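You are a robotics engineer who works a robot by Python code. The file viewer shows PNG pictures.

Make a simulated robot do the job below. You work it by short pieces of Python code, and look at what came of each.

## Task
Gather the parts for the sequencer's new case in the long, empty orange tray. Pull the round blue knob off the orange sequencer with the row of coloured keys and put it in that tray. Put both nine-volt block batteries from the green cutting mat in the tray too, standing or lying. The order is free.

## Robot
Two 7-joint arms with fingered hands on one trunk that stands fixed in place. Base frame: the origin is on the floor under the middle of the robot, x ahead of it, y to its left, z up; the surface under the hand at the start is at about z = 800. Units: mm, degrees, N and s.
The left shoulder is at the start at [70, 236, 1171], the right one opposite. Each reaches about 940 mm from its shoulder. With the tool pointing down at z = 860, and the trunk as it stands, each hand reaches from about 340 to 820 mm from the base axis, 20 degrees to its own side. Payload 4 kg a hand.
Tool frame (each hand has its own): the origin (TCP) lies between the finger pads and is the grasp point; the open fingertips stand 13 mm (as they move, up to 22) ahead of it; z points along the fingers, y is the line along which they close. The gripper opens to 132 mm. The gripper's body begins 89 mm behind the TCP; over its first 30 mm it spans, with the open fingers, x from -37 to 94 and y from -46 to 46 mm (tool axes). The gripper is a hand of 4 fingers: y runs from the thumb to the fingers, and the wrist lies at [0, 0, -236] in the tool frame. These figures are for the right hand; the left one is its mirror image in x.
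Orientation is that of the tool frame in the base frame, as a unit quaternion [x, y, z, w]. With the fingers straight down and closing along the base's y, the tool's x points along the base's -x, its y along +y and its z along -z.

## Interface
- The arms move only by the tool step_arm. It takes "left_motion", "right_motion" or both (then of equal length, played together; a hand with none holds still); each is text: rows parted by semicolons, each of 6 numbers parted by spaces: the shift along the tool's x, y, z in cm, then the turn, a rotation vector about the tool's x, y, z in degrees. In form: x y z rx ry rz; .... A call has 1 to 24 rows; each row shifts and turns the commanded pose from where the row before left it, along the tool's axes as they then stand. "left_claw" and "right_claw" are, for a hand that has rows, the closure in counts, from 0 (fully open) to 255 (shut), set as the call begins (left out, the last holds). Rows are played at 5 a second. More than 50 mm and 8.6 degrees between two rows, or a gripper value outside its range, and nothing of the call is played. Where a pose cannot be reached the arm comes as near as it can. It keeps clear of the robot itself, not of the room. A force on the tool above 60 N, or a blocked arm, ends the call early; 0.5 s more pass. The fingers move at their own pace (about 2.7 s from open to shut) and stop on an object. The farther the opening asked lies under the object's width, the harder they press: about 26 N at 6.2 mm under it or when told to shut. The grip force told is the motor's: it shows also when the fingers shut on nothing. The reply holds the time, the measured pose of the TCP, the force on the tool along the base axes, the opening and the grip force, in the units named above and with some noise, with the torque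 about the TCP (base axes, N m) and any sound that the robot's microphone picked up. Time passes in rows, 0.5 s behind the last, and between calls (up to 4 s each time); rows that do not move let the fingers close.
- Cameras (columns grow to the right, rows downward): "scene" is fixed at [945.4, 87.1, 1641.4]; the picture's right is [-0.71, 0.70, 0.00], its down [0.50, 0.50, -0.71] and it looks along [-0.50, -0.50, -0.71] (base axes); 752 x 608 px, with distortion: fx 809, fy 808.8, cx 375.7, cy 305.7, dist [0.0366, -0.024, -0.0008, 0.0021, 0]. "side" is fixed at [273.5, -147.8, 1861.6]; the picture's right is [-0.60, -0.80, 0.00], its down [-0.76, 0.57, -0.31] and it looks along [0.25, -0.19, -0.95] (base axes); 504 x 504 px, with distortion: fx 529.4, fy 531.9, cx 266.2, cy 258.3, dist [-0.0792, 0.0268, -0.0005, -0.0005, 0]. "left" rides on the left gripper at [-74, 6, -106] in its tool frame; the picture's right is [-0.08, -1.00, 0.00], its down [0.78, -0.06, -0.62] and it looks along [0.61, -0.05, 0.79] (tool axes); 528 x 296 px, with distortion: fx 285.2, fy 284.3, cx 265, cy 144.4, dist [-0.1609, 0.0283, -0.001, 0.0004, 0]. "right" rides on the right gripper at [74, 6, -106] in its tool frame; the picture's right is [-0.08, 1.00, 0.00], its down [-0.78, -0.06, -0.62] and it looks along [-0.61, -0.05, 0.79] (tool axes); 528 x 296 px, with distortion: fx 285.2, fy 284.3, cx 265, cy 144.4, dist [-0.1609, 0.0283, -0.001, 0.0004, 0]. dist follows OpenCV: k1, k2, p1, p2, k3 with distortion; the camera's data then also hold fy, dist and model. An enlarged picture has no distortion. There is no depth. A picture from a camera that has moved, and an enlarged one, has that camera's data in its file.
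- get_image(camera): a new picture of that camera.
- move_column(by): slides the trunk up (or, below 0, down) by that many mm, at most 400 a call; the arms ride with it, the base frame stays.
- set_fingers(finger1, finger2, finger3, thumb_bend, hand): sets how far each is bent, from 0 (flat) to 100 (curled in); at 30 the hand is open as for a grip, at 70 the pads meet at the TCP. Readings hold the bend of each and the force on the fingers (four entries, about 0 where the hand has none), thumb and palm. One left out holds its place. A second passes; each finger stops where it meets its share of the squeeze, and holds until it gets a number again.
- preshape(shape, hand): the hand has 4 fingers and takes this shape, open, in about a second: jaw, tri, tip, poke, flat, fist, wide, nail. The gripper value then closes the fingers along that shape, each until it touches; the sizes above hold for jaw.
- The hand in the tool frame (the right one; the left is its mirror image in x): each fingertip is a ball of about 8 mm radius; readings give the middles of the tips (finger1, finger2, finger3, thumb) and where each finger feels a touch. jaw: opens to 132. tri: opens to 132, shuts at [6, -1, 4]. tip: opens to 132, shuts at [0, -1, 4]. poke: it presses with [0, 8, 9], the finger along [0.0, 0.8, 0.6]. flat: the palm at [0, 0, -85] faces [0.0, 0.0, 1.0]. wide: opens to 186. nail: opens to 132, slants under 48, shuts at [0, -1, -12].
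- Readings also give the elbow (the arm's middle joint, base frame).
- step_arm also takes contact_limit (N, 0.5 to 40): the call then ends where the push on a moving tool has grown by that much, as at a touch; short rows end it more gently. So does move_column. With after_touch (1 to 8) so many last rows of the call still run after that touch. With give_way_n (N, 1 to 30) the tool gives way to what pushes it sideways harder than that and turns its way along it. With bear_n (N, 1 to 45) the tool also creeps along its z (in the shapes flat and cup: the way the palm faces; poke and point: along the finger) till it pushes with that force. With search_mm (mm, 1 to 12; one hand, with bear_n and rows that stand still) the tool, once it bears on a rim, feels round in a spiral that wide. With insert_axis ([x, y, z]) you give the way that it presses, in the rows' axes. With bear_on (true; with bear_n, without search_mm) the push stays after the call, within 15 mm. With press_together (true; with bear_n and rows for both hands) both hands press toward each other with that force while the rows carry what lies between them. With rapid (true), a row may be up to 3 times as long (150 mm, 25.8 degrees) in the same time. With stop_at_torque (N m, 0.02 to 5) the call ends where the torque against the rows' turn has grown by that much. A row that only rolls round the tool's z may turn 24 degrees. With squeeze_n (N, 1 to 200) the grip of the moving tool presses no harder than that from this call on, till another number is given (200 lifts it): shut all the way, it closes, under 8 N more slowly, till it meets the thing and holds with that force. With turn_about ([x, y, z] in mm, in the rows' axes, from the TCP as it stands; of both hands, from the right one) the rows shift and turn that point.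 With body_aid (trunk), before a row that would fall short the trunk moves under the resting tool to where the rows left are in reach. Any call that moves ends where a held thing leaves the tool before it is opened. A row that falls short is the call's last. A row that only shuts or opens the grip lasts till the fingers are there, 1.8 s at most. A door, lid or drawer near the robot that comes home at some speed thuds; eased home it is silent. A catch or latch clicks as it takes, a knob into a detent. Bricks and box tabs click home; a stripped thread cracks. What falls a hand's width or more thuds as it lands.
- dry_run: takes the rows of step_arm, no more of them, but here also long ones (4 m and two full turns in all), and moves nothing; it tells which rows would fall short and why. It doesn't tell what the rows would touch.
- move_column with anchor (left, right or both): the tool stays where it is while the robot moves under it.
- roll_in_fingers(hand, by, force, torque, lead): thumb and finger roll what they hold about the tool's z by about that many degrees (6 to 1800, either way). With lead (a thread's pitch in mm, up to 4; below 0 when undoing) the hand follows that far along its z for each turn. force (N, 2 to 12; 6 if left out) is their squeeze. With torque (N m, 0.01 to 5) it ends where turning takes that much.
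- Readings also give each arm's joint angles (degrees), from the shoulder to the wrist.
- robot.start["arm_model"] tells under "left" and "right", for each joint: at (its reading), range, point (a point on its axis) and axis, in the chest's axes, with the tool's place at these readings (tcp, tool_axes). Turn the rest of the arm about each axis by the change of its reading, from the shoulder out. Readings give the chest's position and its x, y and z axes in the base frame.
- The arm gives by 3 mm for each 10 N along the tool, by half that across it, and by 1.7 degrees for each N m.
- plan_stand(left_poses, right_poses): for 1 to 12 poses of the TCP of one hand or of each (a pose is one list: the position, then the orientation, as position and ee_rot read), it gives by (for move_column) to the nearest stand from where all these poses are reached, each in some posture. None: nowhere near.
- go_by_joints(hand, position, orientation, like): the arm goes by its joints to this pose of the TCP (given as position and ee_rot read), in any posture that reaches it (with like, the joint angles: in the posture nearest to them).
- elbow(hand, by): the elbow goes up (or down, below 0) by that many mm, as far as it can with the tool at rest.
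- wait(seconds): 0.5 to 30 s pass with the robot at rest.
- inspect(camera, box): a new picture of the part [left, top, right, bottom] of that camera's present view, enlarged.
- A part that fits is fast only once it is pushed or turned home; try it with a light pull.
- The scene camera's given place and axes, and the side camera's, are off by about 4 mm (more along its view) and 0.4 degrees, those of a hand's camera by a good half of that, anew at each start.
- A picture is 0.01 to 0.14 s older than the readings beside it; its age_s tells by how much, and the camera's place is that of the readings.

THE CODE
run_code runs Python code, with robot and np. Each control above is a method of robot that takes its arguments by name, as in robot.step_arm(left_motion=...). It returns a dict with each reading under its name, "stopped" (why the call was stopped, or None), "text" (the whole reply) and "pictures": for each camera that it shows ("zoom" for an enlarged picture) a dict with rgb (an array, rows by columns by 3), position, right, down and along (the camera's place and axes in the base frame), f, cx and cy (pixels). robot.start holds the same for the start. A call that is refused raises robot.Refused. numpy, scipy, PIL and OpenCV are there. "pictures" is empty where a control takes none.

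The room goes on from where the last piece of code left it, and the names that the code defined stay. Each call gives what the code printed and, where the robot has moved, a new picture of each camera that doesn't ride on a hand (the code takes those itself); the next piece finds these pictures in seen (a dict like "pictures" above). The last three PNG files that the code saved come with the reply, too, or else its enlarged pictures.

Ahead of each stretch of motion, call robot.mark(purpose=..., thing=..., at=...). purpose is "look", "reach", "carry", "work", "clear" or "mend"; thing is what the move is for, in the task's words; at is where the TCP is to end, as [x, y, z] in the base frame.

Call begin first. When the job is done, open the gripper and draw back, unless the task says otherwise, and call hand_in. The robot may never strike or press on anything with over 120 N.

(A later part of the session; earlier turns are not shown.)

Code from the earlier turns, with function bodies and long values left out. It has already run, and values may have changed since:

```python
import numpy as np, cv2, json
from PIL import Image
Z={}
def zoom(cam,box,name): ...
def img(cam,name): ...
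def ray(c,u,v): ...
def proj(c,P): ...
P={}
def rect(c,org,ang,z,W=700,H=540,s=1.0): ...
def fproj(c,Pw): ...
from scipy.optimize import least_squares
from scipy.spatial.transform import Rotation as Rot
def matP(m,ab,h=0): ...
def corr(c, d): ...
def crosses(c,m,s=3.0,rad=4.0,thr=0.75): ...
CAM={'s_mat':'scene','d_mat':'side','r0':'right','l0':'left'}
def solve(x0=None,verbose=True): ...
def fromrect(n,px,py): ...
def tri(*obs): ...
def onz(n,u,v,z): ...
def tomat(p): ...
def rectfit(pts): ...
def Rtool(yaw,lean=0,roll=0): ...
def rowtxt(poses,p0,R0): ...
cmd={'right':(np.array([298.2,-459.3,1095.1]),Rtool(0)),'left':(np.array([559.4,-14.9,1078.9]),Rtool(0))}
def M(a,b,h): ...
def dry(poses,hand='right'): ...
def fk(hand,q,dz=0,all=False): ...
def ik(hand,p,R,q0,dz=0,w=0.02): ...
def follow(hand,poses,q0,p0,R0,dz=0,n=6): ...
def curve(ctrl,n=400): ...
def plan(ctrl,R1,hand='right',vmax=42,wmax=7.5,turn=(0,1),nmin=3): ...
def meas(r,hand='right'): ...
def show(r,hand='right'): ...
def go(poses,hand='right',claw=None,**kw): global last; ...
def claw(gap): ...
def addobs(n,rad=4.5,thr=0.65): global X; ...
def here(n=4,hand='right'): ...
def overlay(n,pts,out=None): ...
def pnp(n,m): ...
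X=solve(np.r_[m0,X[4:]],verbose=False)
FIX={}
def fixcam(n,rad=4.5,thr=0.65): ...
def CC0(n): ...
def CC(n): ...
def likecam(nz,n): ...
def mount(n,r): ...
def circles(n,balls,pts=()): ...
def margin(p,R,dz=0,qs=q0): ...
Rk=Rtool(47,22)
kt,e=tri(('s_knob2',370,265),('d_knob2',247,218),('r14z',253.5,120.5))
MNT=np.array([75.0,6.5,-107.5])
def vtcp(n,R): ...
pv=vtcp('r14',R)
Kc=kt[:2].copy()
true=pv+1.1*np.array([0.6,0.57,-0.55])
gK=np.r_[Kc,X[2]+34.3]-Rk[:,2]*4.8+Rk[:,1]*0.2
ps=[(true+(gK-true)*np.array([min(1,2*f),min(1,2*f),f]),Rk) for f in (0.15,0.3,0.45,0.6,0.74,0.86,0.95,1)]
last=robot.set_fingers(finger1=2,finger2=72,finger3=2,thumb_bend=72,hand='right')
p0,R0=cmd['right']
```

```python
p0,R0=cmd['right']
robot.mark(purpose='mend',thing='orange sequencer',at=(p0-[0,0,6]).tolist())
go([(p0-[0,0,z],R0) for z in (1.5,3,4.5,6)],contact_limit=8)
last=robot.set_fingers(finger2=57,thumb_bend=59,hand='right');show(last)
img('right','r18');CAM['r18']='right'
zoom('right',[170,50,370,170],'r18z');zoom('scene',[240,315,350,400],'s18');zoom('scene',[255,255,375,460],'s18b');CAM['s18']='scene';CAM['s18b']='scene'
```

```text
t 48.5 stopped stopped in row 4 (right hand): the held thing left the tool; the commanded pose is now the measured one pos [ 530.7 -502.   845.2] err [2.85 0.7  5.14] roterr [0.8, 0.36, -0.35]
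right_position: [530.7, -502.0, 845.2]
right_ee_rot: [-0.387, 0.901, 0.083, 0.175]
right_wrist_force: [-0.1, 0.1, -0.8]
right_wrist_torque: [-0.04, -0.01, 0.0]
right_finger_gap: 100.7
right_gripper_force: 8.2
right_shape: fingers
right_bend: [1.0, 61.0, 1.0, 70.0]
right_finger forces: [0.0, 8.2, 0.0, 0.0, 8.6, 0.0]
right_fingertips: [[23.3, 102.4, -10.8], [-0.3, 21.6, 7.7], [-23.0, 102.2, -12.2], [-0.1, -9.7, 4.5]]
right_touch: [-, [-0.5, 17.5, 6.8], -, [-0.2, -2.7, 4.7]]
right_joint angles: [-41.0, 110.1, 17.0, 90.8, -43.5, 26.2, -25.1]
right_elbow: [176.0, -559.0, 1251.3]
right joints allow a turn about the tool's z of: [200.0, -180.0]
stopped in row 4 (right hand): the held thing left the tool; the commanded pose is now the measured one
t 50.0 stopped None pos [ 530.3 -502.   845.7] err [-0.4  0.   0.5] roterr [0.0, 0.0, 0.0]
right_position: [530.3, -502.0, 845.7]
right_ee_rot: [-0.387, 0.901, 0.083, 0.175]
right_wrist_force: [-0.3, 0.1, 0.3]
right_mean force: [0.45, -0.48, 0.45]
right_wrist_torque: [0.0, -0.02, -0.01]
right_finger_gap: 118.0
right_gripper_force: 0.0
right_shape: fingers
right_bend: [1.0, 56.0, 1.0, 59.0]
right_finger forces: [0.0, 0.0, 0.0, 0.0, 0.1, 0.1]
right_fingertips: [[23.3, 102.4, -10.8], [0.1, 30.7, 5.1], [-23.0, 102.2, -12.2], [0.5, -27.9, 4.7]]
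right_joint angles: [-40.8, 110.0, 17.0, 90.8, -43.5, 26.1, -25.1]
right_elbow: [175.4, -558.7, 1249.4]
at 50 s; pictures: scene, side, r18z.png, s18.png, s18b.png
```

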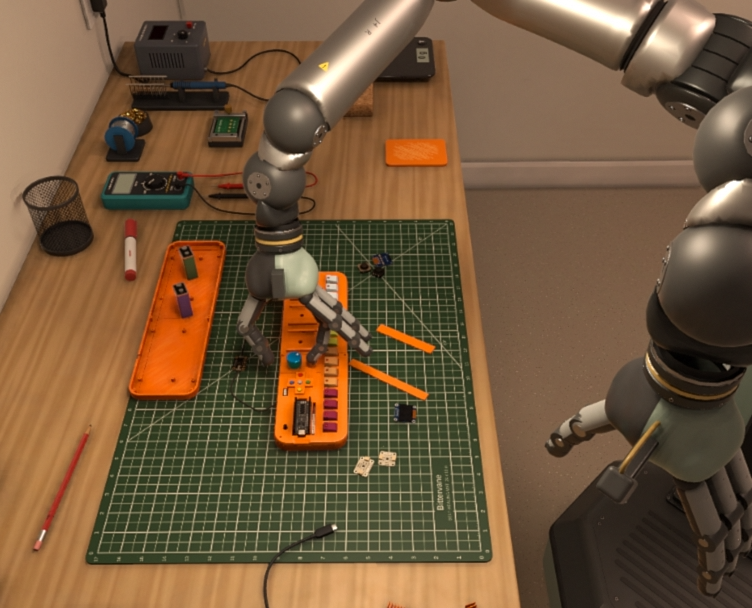

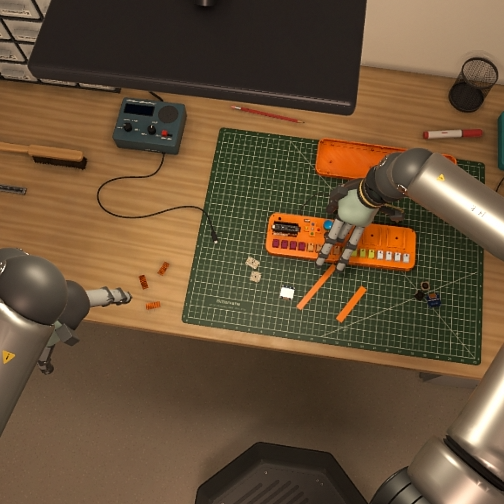

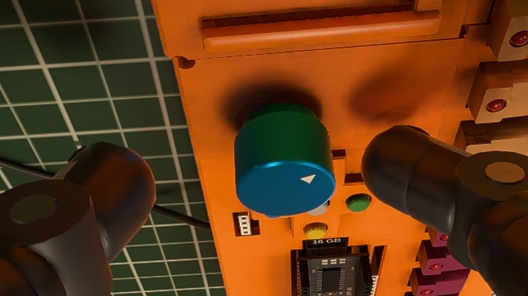

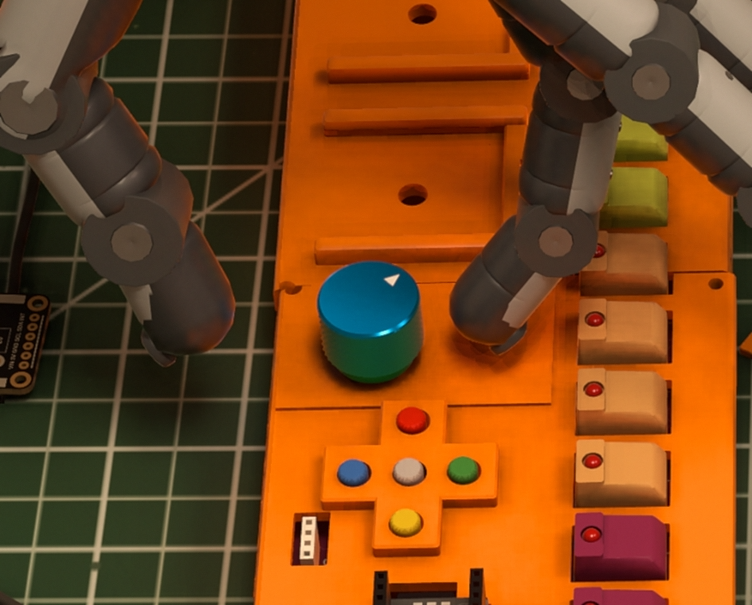

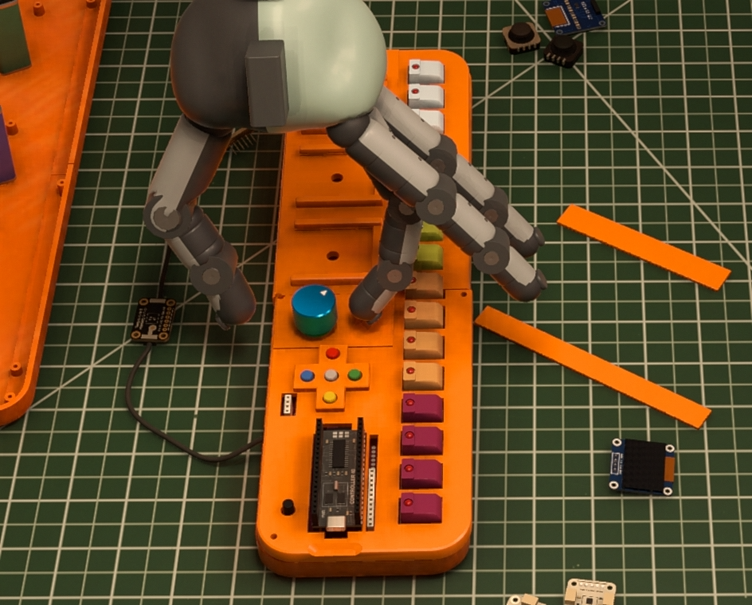

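```python
zoom('scene',[268,335,318,385],'s19');CAM['s19']='scene'
fixcam('r18');likecam('r18z','r18')
kt2,e=tri(('s18',368,298),('r18z',285,187));print(kt2,e,tomat(kt2))
for nm,o,old in [('screw',[('s18',290,290),('r18z',184,63)],P['screw']),('green',[('s18',463,468),('r18z',358,202)],P['green']),('yellow',[('s18',405,521),('r18z',316,231)],P['yellow'])]:
    p,e=tri(*o);print(nm,tomat(p),e,'was',tomat(old))
for nm,u,v,z in [('hole1',413,194,823.5),('screw2',716,283,823.2),('red',412,418,826.8),('railL0',316,262,823.5),('railtop0',316,240,827),('led',595,319,827.8),('led',593,389,827.8),('keyedge',578,320,826)]:
    print(nm,tomat(onz('s18',u,v,z)))
p,R=meas(last);pv=vtcp('r18',R)+1.1*np.array([0.6,0.57,-0.55]);print('tcp',pv,p,tomat(pv))
zoom('side',[255,195,425,285],'d19');CAM['d19']='side'
zoom('right',[200,20,380,120],'r19z');likecam('r19z','r18')
```

```text
r18 87 res 0.36 shift [-3.52 -4.56 -2.86]
[ 526.2  -495.99  841.11] [0.1, 0.1] [257.61 225.47  39.8 ]
screw [275.6  243.48  22.14] [0.1, 0.1] was [278.57 249.41  22.07]
green [226.42 206.17  25.87] [0.1, 0.1] was [228.45 213.56  24.91]
yellow [213.14 216.26  26.25] [0.0, 0.0] was [215.44 223.8   25.49]
hole1 [301.26 220.64  22.19]
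screw2 [277.1  159.04  21.89]
red [239.35 216.68  25.49]
railL0 [282.96 238.78  22.19]
railtop0 [285.69 238.7   25.69]
led [263.69 182.28  26.49]
led [245.63 181.95  26.49]
keyedge [265.04 185.76  24.69]
tcp [ 529.3  -504.06  841.71] [ 530.3 -502.   845.7] [261.13 233.36  40.39]
at 50 s; pictures: s19.png, d19.png, r19z.png
```

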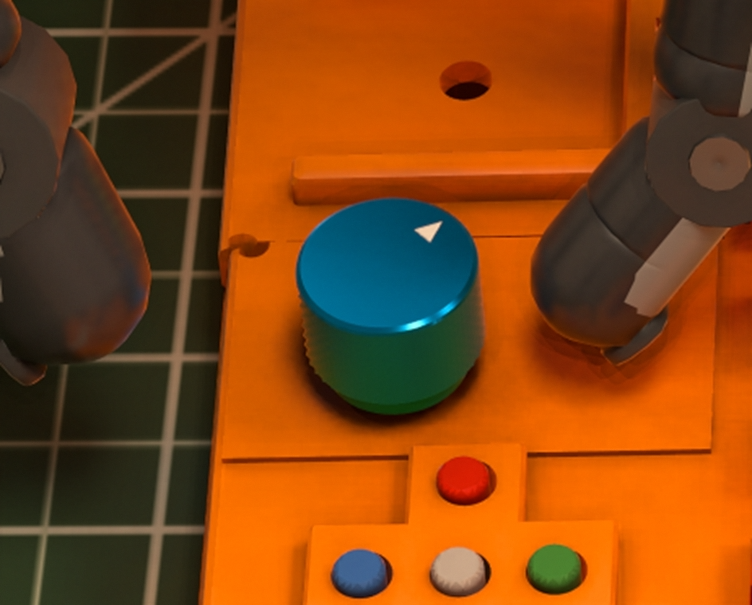

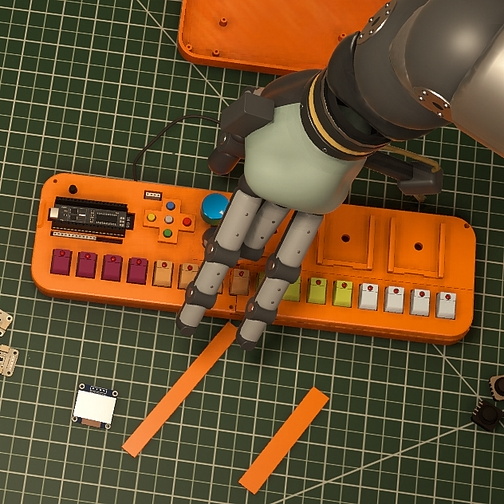

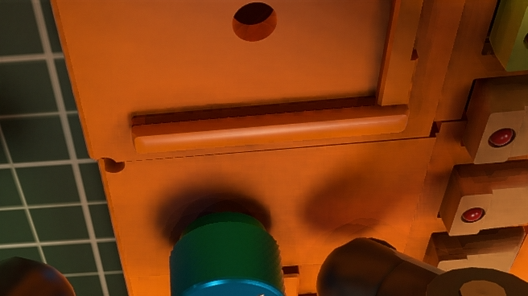

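```python
def crop(n,x,y,w=300,h=360):return cv2.resize(Z[n]['rgb'][y:y+h,x:x+w],None,fx=1.6,fy=1.6,interpolation=cv2.INTER_CUBIC)
a=np.hstack([crop('s15',210,220),crop('s16',238,220),crop('s18',242,228)])
Image.fromarray(a).save('cmp1.png')
zoom('scene',[262,380,362,460],'s20');zoom('side',[262,205,322,265],'d20')
```

```text
at 50 s; pictures: cmp1.png, s20.png, d20.png
```

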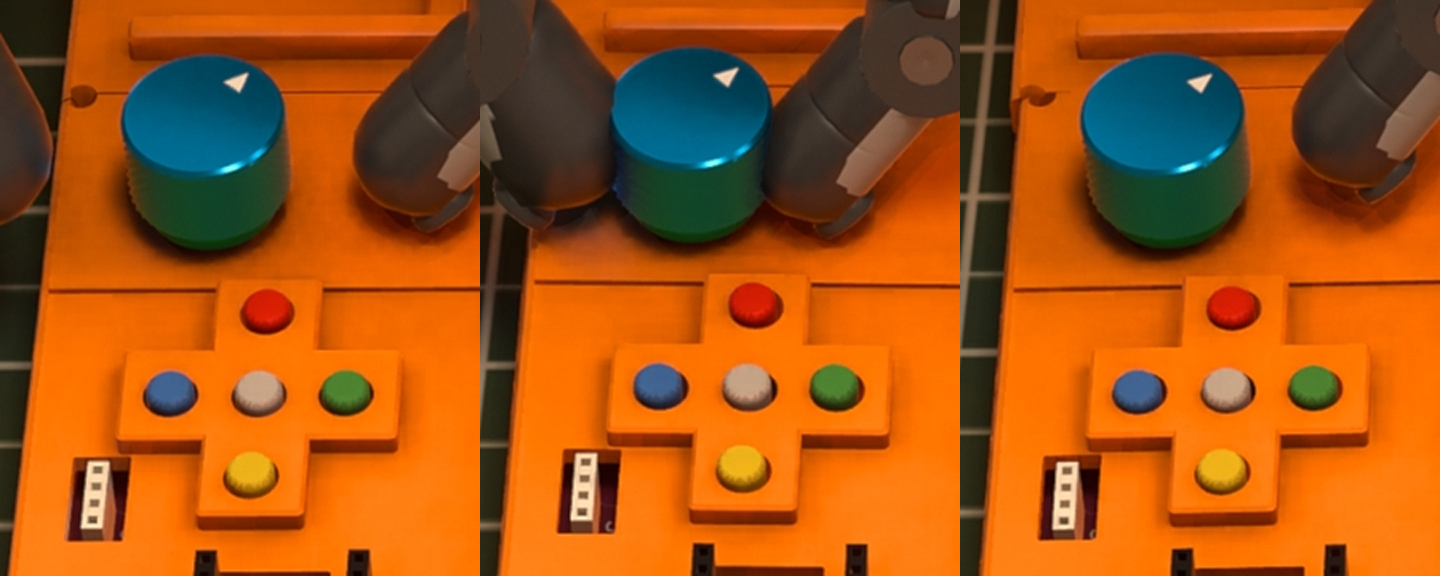

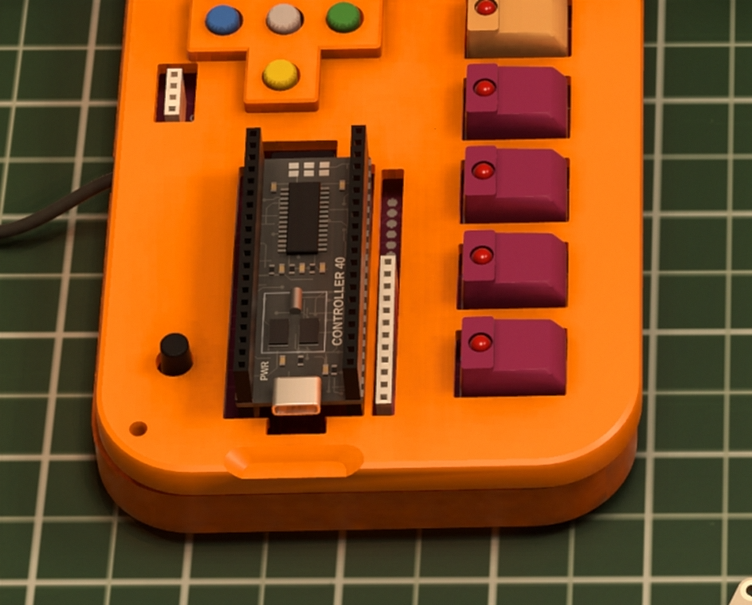

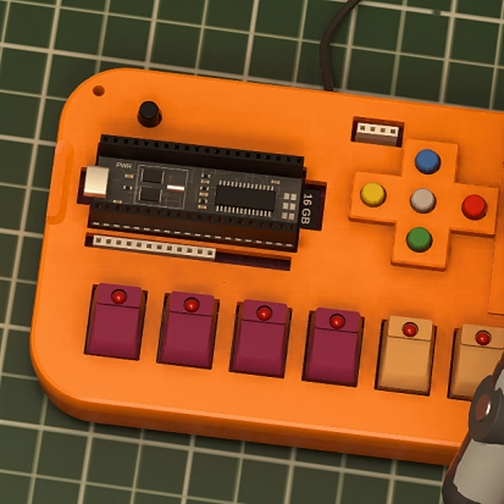

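```python
# camera pose from the TCP reading, refined on clean mat crossings only
MR=[];
Rmnt=meas(robot.start)[1].T@np.stack([FIX['r0'][k] for k in ('right','down','along')],1)
def fixcam2(n,r):
    p,R=meas(r);c=dict(Z[n]);c['position']=p+R@MNT;c['right'],c['down'],c['along']=(R@Rmnt).T
    for it in range(4):
        o,_=crosses(c,X[:4],rad=4 if it==0 else 2,thr=0.7)
        im=cv2.blur(c['rgb'],(9,9)).astype(float);px=im[o[:,3].astype(int),o[:,2].astype(int)]
        o=o[(px[:,1]>px[:,0]*0.95)]
        s=least_squares(lambda d:np.r_[(fproj(corr(c,d),matP(X[:4],o[:,:2]))-o[:,2:]).ravel(),0.05*d[:3],0.3*d[3:]],np.zeros(6),loss='cauchy',f_scale=0.3)
        c=corr(c,s.x)
    FIX[n]=c;Rv=np.stack([c[k] for k in ('right','down','along')],1)@Rmnt.T
    pv=c['position']-Rv@MNT+Rv@np.array([-0.6,-0.05,0.85])*1.1
    print(n,len(o),'res',np.median(np.abs(s.fun)).round(2),'vision tcp',pv,'read',p,'rot',np.degrees(Rot.from_matrix(Rv@R.T).as_rotvec()))
    return pv,Rv
pv,Rv=fixcam2('r18',last);likecam('r18z','r18')
kt2,e=tri(('s18',368,298),('r18z',285,187));print(kt2,e,onz('s18',368,298,841.5),onz('s19',388,263,841.5))
Kc=onz('s19',388,263,841.5)[:2]
Rb=Rtool(29,7)
gB=np.r_[Kc,X[2]+35.2]-Rb[:,2]*4.8
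cmd['right']=meas(last)
p0=cmd['right'][0]
ps=plan([p0+[-1,1,9],gB+[0,0,18]],Rb,vmax=8,wmax=6,turn=(0.1,1))
print(gB,len(ps))
d=robot.dry_run(right_motion=rowtxt(ps,*cmd['right']));print(d['text'])
```

```text
r18 164 res 0.08 vision tcp [ 530.56 -502.48  843.91] read [ 530.3 -502.   845.7] rot [ 0.06 -0.02  0.1 ]
[ 526.42 -495.73  841.5 ] [0.1, 0.1] [ 526.32 -495.63  841.5 ] [ 526.14 -495.58  841.5 ]
[ 525.63 -495.86  841.28] 6
every row is in reach
right fingertips at the last pose, as now bent (base frame): [[454.0, -419.0, 868.0], [511.0, -469.0, 854.0], [494.0, -396.0, 874.0], [539.0, -520.0, 855.0]]
at 50 s; pictures: scene, side
```

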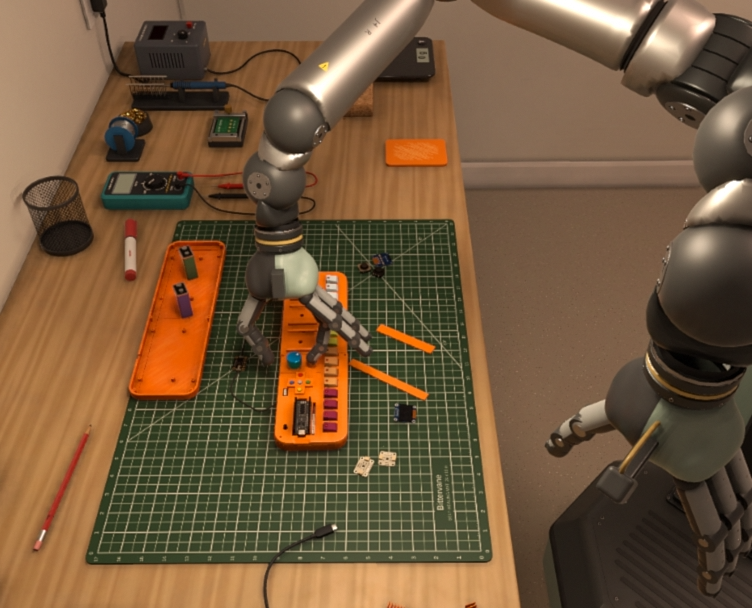

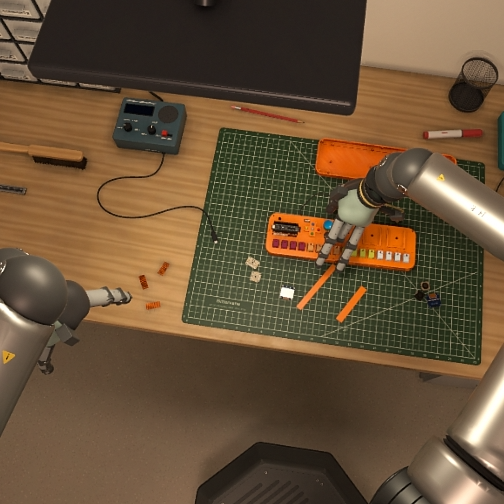

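```python
robot.mark(purpose='mend',thing='round blue knob',at=gB.tolist())
go(ps,squeeze_n=26)
last=robot.set_fingers(finger1=67,finger2=58,hand='right');show(last)
img('right','r21');CAM['r21']='right';pv,Rv=fixcam2('r21',last)
zoom('right',[170,30,400,170],'r21z');zoom('scene',[240,305,350,390],'s21');CAM['s21']='scene'
```

```text
t 51.7 stopped None pos [ 525.7 -494.7  857. ] err [ 0.07  1.16 -2.28] roterr [-0.11, -0.14, -0.1]
right_position: [525.7, -494.7, 857.0]
right_ee_rot: [-0.249, 0.966, 0.014, 0.06]
right_wrist_force: [0.6, 0.7, -0.8]
right_wrist_torque: [0.01, -0.04, 0.03]
right_finger_gap: 118.0
right_gripper_force: 0.0
right_shape: fingers
right_bend: [1.0, 56.0, 1.0, 59.0]
right_finger forces: [0.0, 0.0, 0.0, 0.1, 0.0, 0.1]
right_fingertips: [[23.3, 102.4, -10.8], [0.1, 30.7, 5.1], [-23.0, 102.2, -12.2], [0.5, -27.9, 4.7]]
right_joint angles: [-43.8, 120.8, 20.6, 94.1, -53.4, 19.4, 0.0]
right_elbow: [217.4, -526.2, 1286.6]
right joints allow a turn about the tool's z of: [180.0, -190.0]
t 52.9 stopped None pos [ 525.7 -494.8  857.3] err [ 0.07  1.06 -1.98] roterr [-0.2, -0.28, 0.0]
right_position: [525.7, -494.8, 857.3]
right_ee_rot: [-0.25, 0.966, 0.013, 0.061]
right_wrist_force: [-0.3, -0.2, -0.2]
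right_mean force: [-0.27, 0.08, 0.14]
right_wrist_torque: [-0.02, -0.02, -0.01]
right_finger_gap: 73.6
right_gripper_force: 0.0
right_shape: fingers
right_bend: [39.0, 57.0, 1.0, 59.0]
right_finger forces: [0.1, 0.1, 0.1, 0.0, 0.0, 0.1]
right_fingertips: [[23.0, 56.5, 12.0], [-0.2, 29.8, 5.2], [-23.0, 102.2, -12.2], [0.5, -27.9, 4.7]]
right_joint angles: [-43.8, 120.8, 20.6, 94.1, -53.4, 19.4, -0.1]
right_elbow: [217.4, -526.2, 1286.6]
r21 265 res 0.08 vision tcp [ 525.62 -495.37  856.74] read [ 525.7 -494.8  857.3] rot [-0.03  0.03 -0.05]
at 53 s; pictures: scene, side, r21.png, r21z.png, s21.png
```

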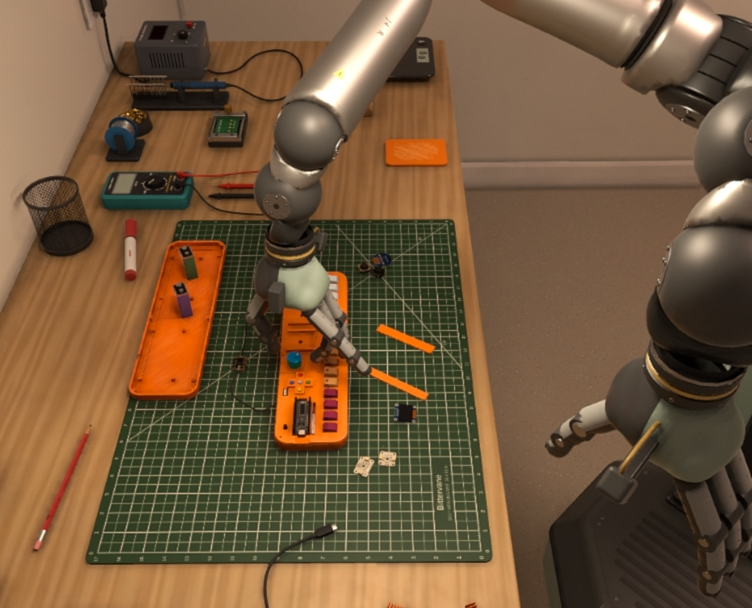

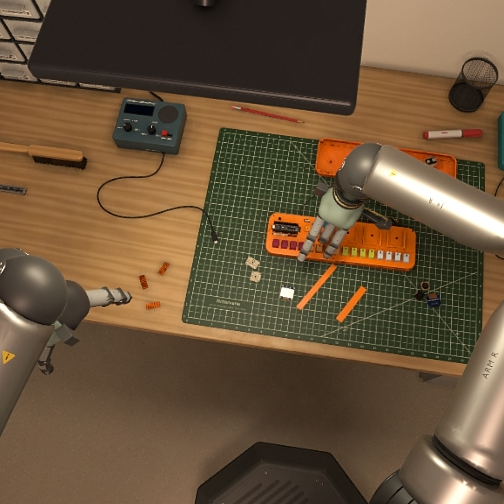

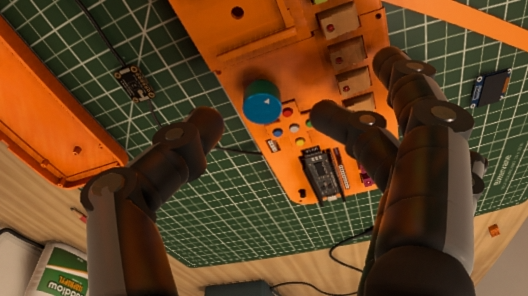

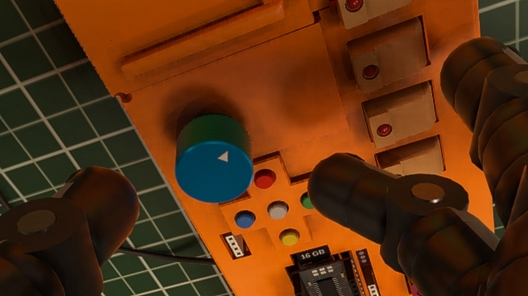

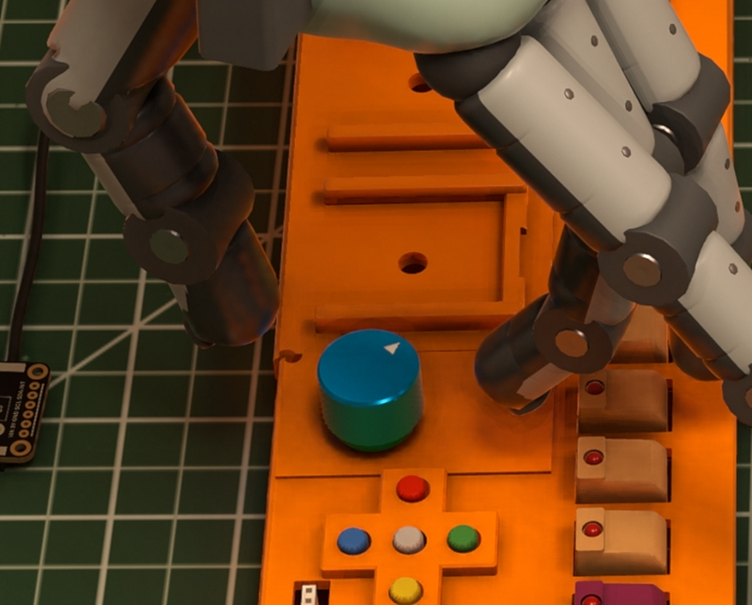

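```python
last=robot.wait(seconds=0.8);show(last)
img('right','r22');CAM['r22']='right';pv,Rv=fixcam2('r22',last)
zoom('right',[170,30,400,170],'r22z');likecam('r22z','r22')
Rs=Rot.from_euler('z',2,degrees=True).as_matrix()
for nm,t in zip(('f1','f2','f3','th'),last['right_fingertips']):
    q=gB+Rb@np.array(t);print(nm,'at target rel knob (a,b), h',tomat(q)[:2]-tomat(np.r_[Kc,0])[:2],tomat(q)[2])
```

```text
t 53.7 stopped None pos [ 525.7 -494.8  857.2] err [ 0.07  1.06 -2.08] roterr [-0.2, -0.28, 0.0]
right_position: [525.7, -494.8, 857.2]
right_ee_rot: [-0.25, 0.966, 0.013, 0.061]
right_wrist_force: [-0.2, -0.4, -0.2]
right_mean force: [0.18, 0.13, 0.17]
right_wrist_torque: [-0.04, 0.0, 0.0]
right_finger_gap: 41.2
right_gripper_force: 0.0
right_shape: fingers
right_bend: [59.0, 57.0, 1.0, 59.0]
right_finger forces: [0.1, 0.1, 0.0, 0.0, 0.1, 0.0]
right_fingertips: [[21.8, 21.9, 11.4], [-0.2, 29.8, 5.2], [-23.0, 102.2, -12.2], [0.5, -27.9, 4.7]]
right_joint angles: [-43.8, 120.7, 20.6, 94.1, -53.4, 19.4, -0.1]
right_elbow: [217.4, -526.2, 1286.6]
r22 277 res 0.08 vision tcp [ 525.63 -495.4   856.7 ] read [ 525.7 -494.8  857.2] rot [-0.02  0.03 -0.05]
f1 at target rel knob (a,b), h [ 13.96 -26.81] 25.99244371293514
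f2 at target rel knob (a,b), h [ -8.48 -28.57] 34.82735540802457
f3 at target rel knob (a,b), h [-48.23 -92.46] 54.87627947622093
th at target rel knob (a,b), h [ 8.21 26.67] 35.23831994346165
at 54 s; pictures: scene, side, r22.png, r22z.png
```

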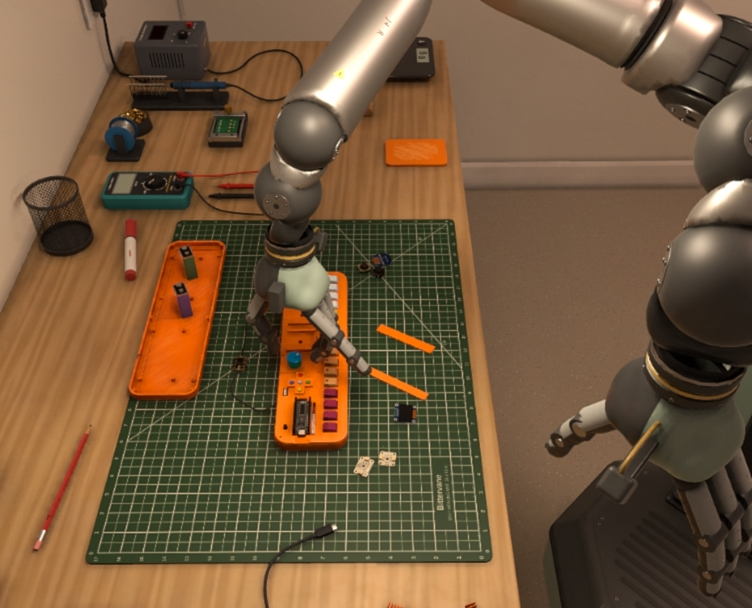

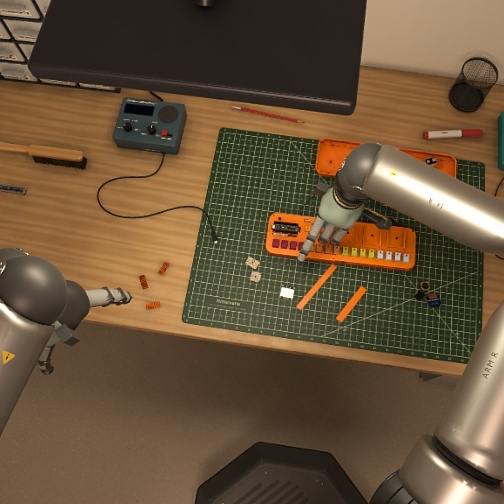

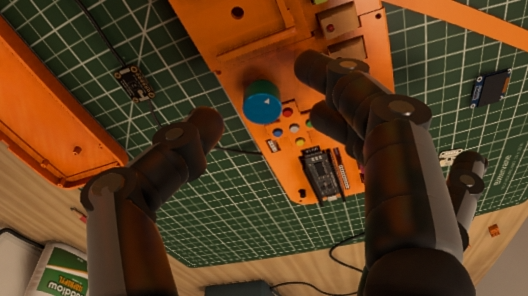

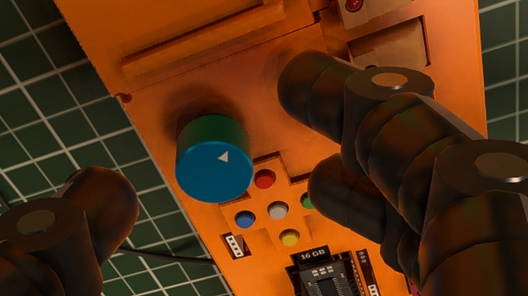

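```python
cmd['right']=(pv,Rb)
robot.mark(purpose='reach',thing='round blue knob',at=gB.tolist())
ps=[(pv+(gB-pv)*f,Rb) for f in (0.06,0.16,0.32,0.5,0.68,0.82,0.93,1)]
go(ps,contact_limit=3)
img('right','r23');CAM['r23']='right';pv,Rv=fixcam2('r23',last)
zoom('right',[170,30,400,170],'r23z');likecam('r23z','r23');zoom('scene',[255,320,345,390],'s23')
for nm,t in zip(('f1','f2','f3','th'),last['right_fingertips']):
    q=pv+Rv@np.array(t);print(nm,'rel knob (a,b), h',tomat(q)[:2]-tomat(np.r_[Kc,0])[:2],tomat(q)[2])
```

```text
t 55.7 stopped None pos [ 526.1 -495.7  843.1] err [0.47 0.16 1.82] roterr [-0.2, -0.28, 0.0]
right_position: [526.1, -495.7, 843.1]
right_ee_rot: [-0.25, 0.966, 0.013, 0.061]
right_wrist_force: [-0.8, 0.7, 0.6]
right_wrist_torque: [0.0, 0.06, -0.02]
right_finger_gap: 31.6
right_gripper_force: 0.5
right_shape: fingers
right_bend: [67.0, 57.0, 1.0, 59.0]
right_finger forces: [0.7, 0.0, 0.0, 0.0, 0.0, 0.0]
right_fingertips: [[23.0, 13.2, 4.9], [-0.2, 29.8, 5.2], [-23.0, 102.2, -12.2], [0.5, -27.9, 4.7]]
right_touch: [[28.2, 11.7, 15.3], -, -, -]
right_joint angles: [-46.0, 120.8, 20.7, 93.6, -51.6, 18.7, 0.1]
right_elbow: [225.0, -532.1, 1281.9]
right joints allow a turn about the tool's z of: [180.0, -190.0]
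r23 251 res 0.08 vision tcp [ 525.89 -496.1   842.43] read [ 526.1 -495.7  843.1] rot [-0.01  0.04 -0.07]
f1 rel knob (a,b), h [ 18.23 -18.62] 33.34314012187667
f2 rel knob (a,b), h [ -8.53 -28.17] 35.82834838206179
f3 rel knob (a,b), h [-48.34 -92.13] 55.53586272400287
th rel knob (a,b), h [ 8.22 27.05] 36.53989181218935
at 56 s; pictures: scene, side, r23.png, r23z.png, s23.png
```

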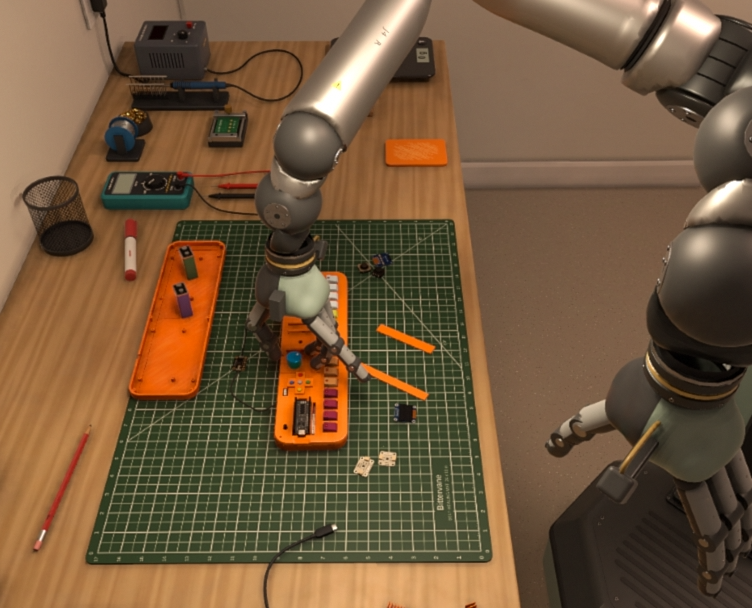

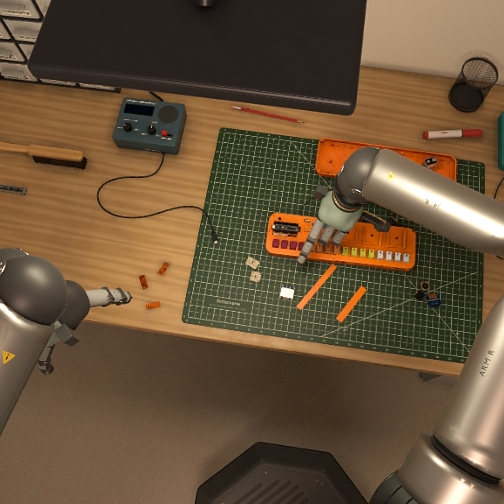

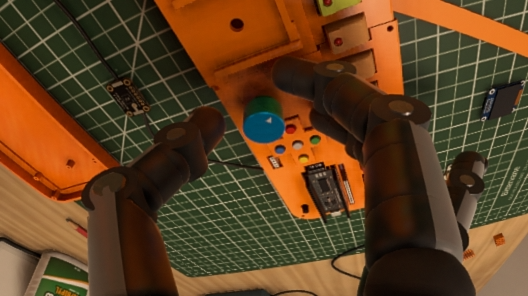

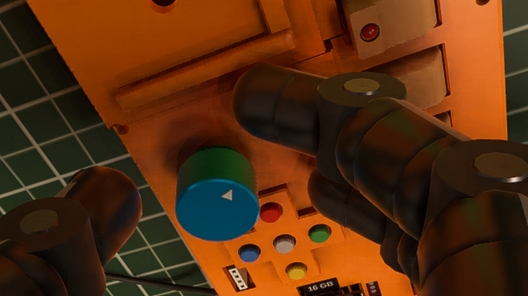

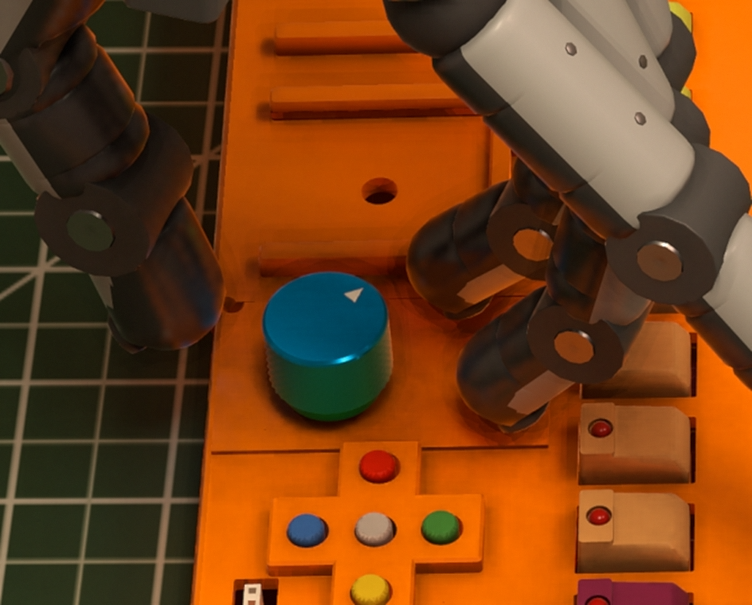

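```python
robot.mark(purpose='work',thing='round blue knob',at=gB.tolist())
last=robot.set_fingers(finger2=74,thumb_bend=68,hand='right');show(last)
zoom('right',[170,30,400,170],'r24z');zoom('scene',[255,320,345,390],'s24')
```

```text
t 56.9 stopped None pos [ 525.5 -496.1  843.1] err [-0.13 -0.24  1.82] roterr [-0.08, -0.24, -0.13]
right_position: [525.5, -496.1, 843.1]
right_ee_rot: [-0.249, 0.967, 0.014, 0.061]
right_wrist_force: [1.6, -1.4, 1.0]
right_mean force: [0.3, -0.94, 0.71]
right_wrist_torque: [0.05, 0.06, -0.03]
right_finger_gap: 20.3
right_gripper_force: 12.2
right_shape: fingers
right_bend: [67.0, 64.0, 1.0, 69.0]
right_finger forces: [2.4, 9.4, 0.1, 0.1, 12.4, 0.0]
right_fingertips: [[23.0, 13.2, 4.9], [-0.3, 18.5, 4.7], [-23.0, 102.2, -12.2], [0.4, -12.3, 4.0]]
right_touch: [[27.9, 12.0, 13.7], [-0.4, 13.1, 4.5], -, [0.5, -6.3, 5.2]]
right_joint angles: [-46.0, 120.9, 20.7, 93.5, -51.6, 18.8, 0.1]
right_elbow: [223.7, -528.5, 1280.4]
at 57 s; pictures: scene, side, r24z.png, s24.png
```

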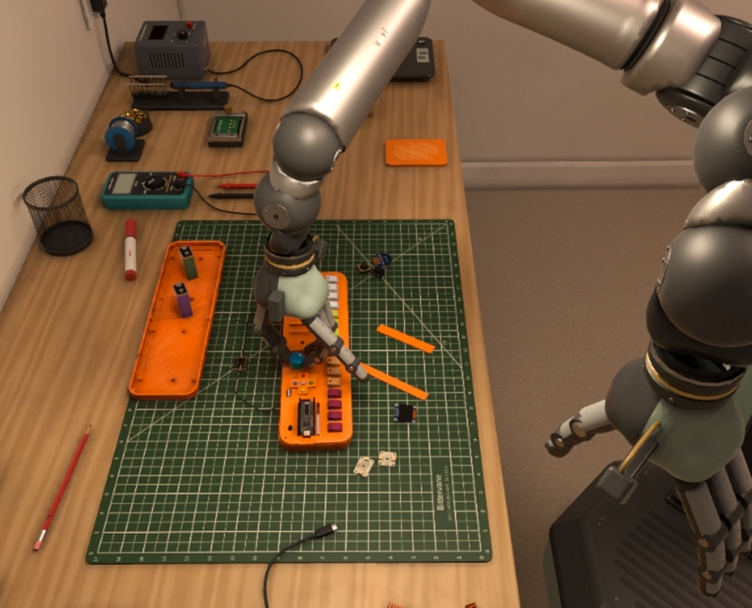

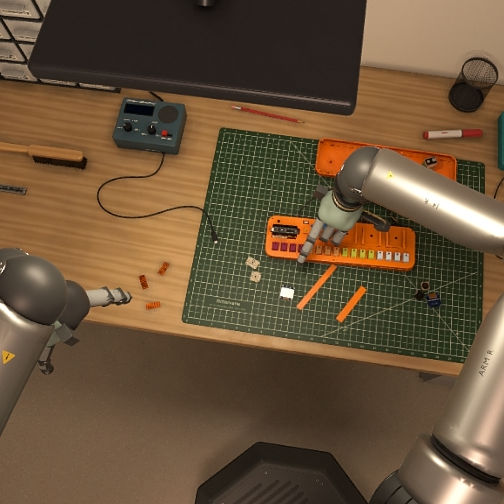

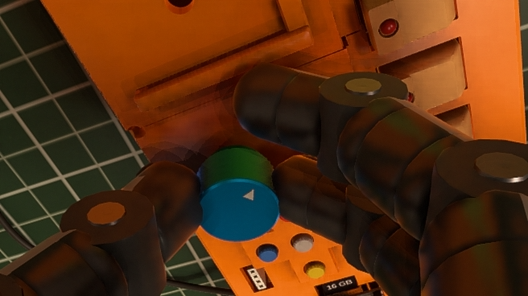

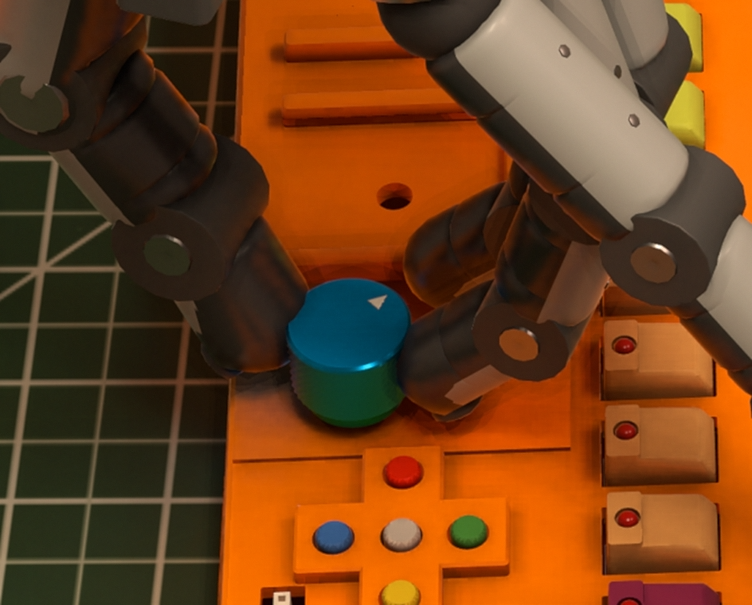

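```python
p0,R0=cmd['right'];piv=np.array([0,3.4,4.8]);c0=p0+R0@piv
depth=lambda L:28*np.sin(np.radians(L))+10.5*np.cos(np.radians(L))
ps=[]
for L in np.linspace(7,22,11)[1:]:
    R=Rtool(29,L);ps.append((c0+[0,0,0.3*(depth(L)-depth(7))]-R@piv,R))
ps+=[ps[-1]]*2
robot.mark(purpose='work',thing='round blue knob',at=ps[-1][0].tolist())
go(ps,bear_n=4)
img('right','r25');CAM['r25']='right';pv,Rv=fixcam2('r25',last)
zoom('right',[170,30,400,170],'r25z');zoom('scene',[255,320,345,390],'s25')
```

```text
t 59.8 stopped None pos [ 525.7 -497.2  847.4] err [ 1.14 -0.75  4.52] roterr [-0.16, 0.15, 0.14]
right_position: [525.7, -497.2, 847.4]
right_ee_rot: [-0.247, 0.95, 0.047, 0.183]
right_wrist_force: [0.2, -4.3, 6.1]
right_mean force: [1.14, -3.59, 7.11]
right_wrist_torque: [-0.09, 0.2, 0.01]
right_finger_gap: 19.5
right_gripper_force: 14.8
right_shape: fingers
right_bend: [66.0, 62.0, 1.0, 70.0]
right_finger forces: [8.0, 9.3, 0.1, 0.0, 11.7, 0.1]
right_fingertips: [[23.4, 14.4, 5.4], [-0.6, 21.0, 6.4], [-23.0, 102.2, -12.2], [0.1, -11.3, 3.4]]
right_touch: [[27.6, 12.9, 14.7], [0.1, 15.4, 5.4], -, [-0.5, -5.1, 4.3]]
right_joint angles: [-34.4, 104.3, 17.0, 99.3, -48.2, 12.2, -8.0]
right_elbow: [149.5, -570.2, 1231.0]
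right joints allow a turn about the tool's z of: [180.0, -190.0]
heard: pop
r25 170 res 0.08 vision tcp [ 525.53 -498.4   847.25] read [ 525.7 -497.2  847.4] rot [-0.15 -0.01 -0.05]
at 60 s; pictures: scene, side, r25.png, r25z.png, s25.png
```

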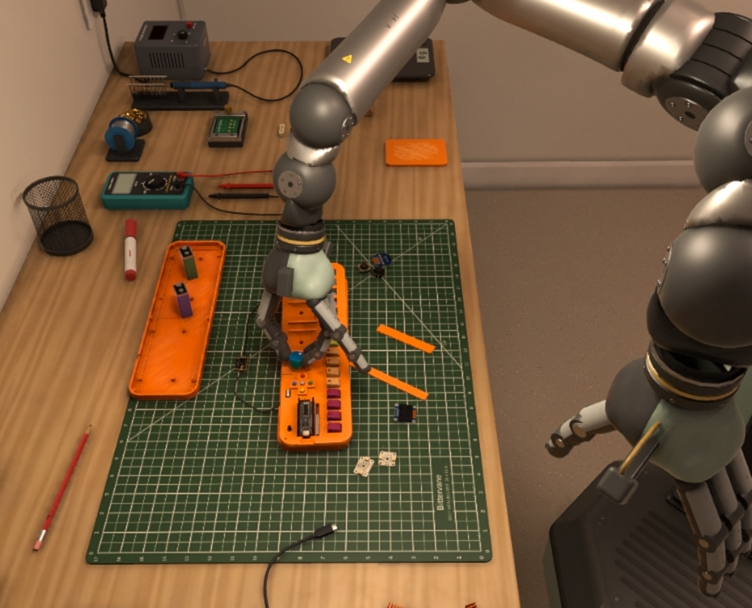

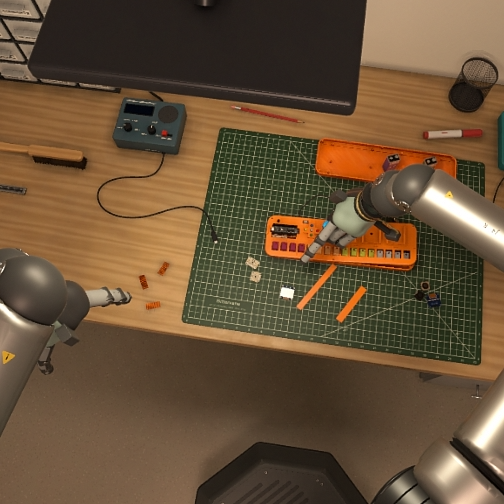

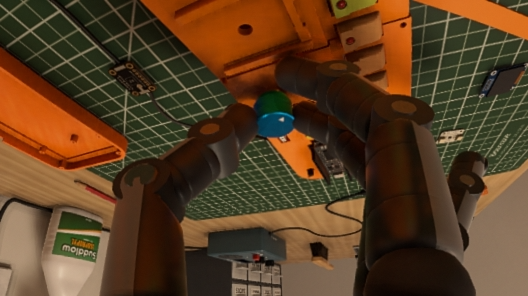

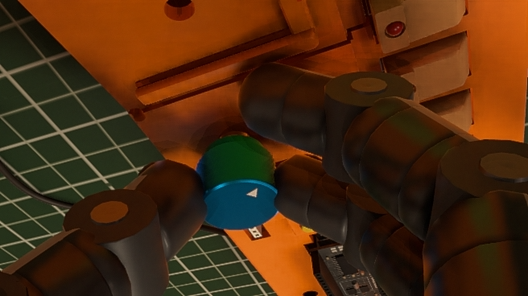

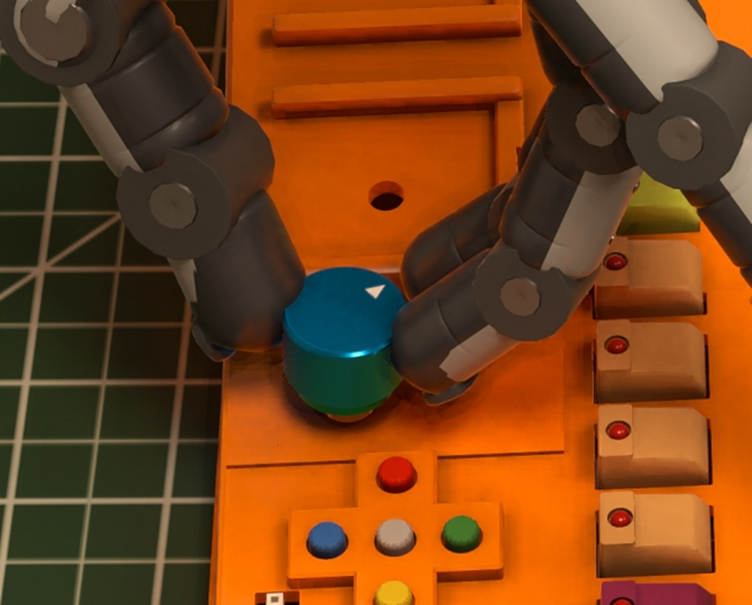

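```python
zoom('scene',[270,250,370,350],'s26');zoom('side',[340,205,430,285],'d26');zoom('right',[150,0,420,110],'r26z')
```

```text
at 60 s; pictures: s26.png, d26.png, r26z.png
```

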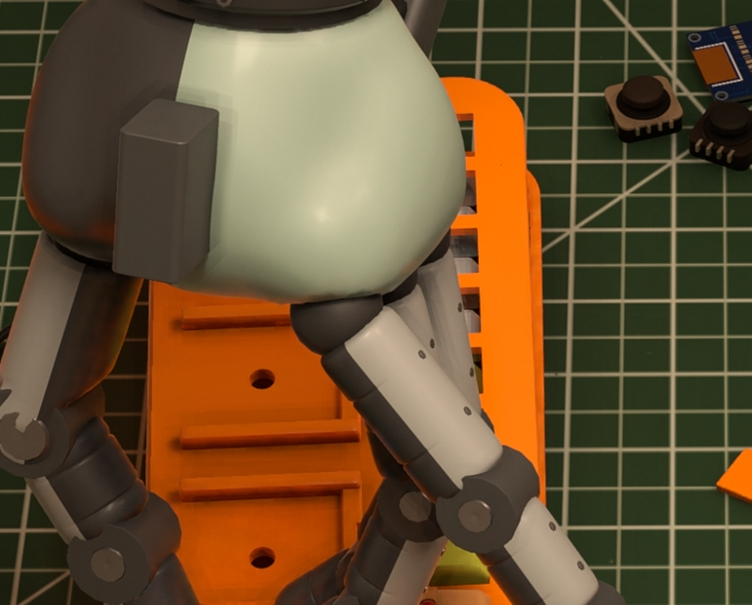

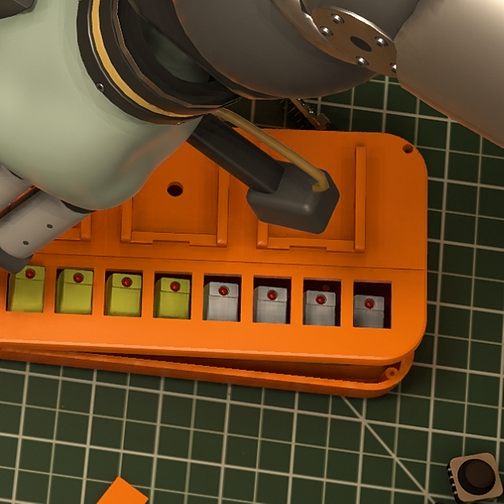

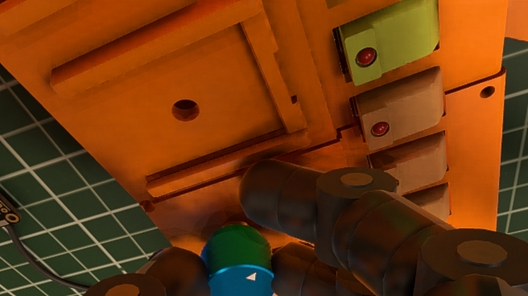

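```python
for n in ('s25','s26'):CAM[n]='scene'
CAM['d26']='side';likecam('r26z','r25');likecam('r25z','r25')
H=X[2]
old={'hole1':onz('s_seq',252,262,H+22.2),'hole2':onz('s_seq',259,185,H+22.2),'hole3':onz('s_seq',265,114,H+22.2),'corner':onz('s_seq',232,70,H+22.2)}
for k,v in old.items():print('old',k,tomat(v))
oldled=[onz('s_seq',u,v,H+26.5) for u,v in [(340,79),(339,103),(337,128),(336,153),(334,178),(333,204),(331,231),(329,258),(328,286),(326,315),(324,344),(323,374),(321,406),(319,437),(317,470),(315,502)]]
print(np.array([tomat(p) for p in oldled])[[0,3,7,8,15]])
h1=tri(('s25',386,195),('r26z',185,110),('s26',262,559));h2=tri(('s26',262,379),('d26',175,189))
print('now hole1',tomat(h1[0]),h1[1],'hole2',tomat(h2[0]),h2[1])
sl=(h2[0][2]-h1[0][2])/np.linalg.norm((h2[0]-h1[0])[:2]);print('slope deg',np.degrees(np.arctan(sl)))
dc=tomat(old['corner'])[0]-tomat(old['hole2'])[0]
print('corner now',tomat(onz('d26',407.5,149,h2[0][2]+sl*dc)))
led=[onz('d26',u,v,H+26.5) for u,v in [(369,304),(321,299),(272,295),(224,290.5),(175,286),(127,282),(78,278),(30,273)]]
print(np.array([tomat(p) for p in led]))
print('left leds',tomat(onz('s25',616,262,H+26.5)),tomat(onz('s25',617,345,H+26.5)),tomat(onz('s25',620,518,H+26.5)))
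print('knob',tri(('s25',346,312),('r25z',241,205)),tomat(tri(('s25',346,312),('r25z',241,205))[0]))
```

```text
old hole1 [302.57 225.45  22.2 ]
old hole2 [354.32 225.43  22.2 ]
old hole3 [405.16 225.64  22.2 ]
old corner [438.44 244.86  22.2 ]
[[426.47 188.11  26.5 ]
 [372.2  187.95  26.5 ]
 [300.93 188.38  26.5 ]
 [282.95 188.08  26.5 ]
 [157.1  188.26  26.5 ]]
now hole1 [298.11 219.38  24.27] [0.2, 0.2, 0.2] hole2 [349.69 222.21  30.04] [0.1, 0.1]
slope deg 6.3749616876843485
corner now [432.92 247.2   39.44]
[[425.57 188.67  26.5 ]
 [407.77 188.01  26.5 ]
 [389.6  186.9   26.5 ]
 [371.78 186.05  26.5 ]
 [353.56 185.14  26.5 ]
 [335.72 184.08  26.5 ]
 [317.49 182.97  26.5 ]
 [299.57 182.3   26.5 ]]
left leds [281.19 180.7   26.5 ] [263.26 179.85  26.5 ] [227.19 178.    26.5 ]
knob (array([ 524.84, -492.02,  844.51]), [0.1, 0.1]) [255.76 221.7   43.19]
at 60 s; pictures: none, as the robot has not moved
```

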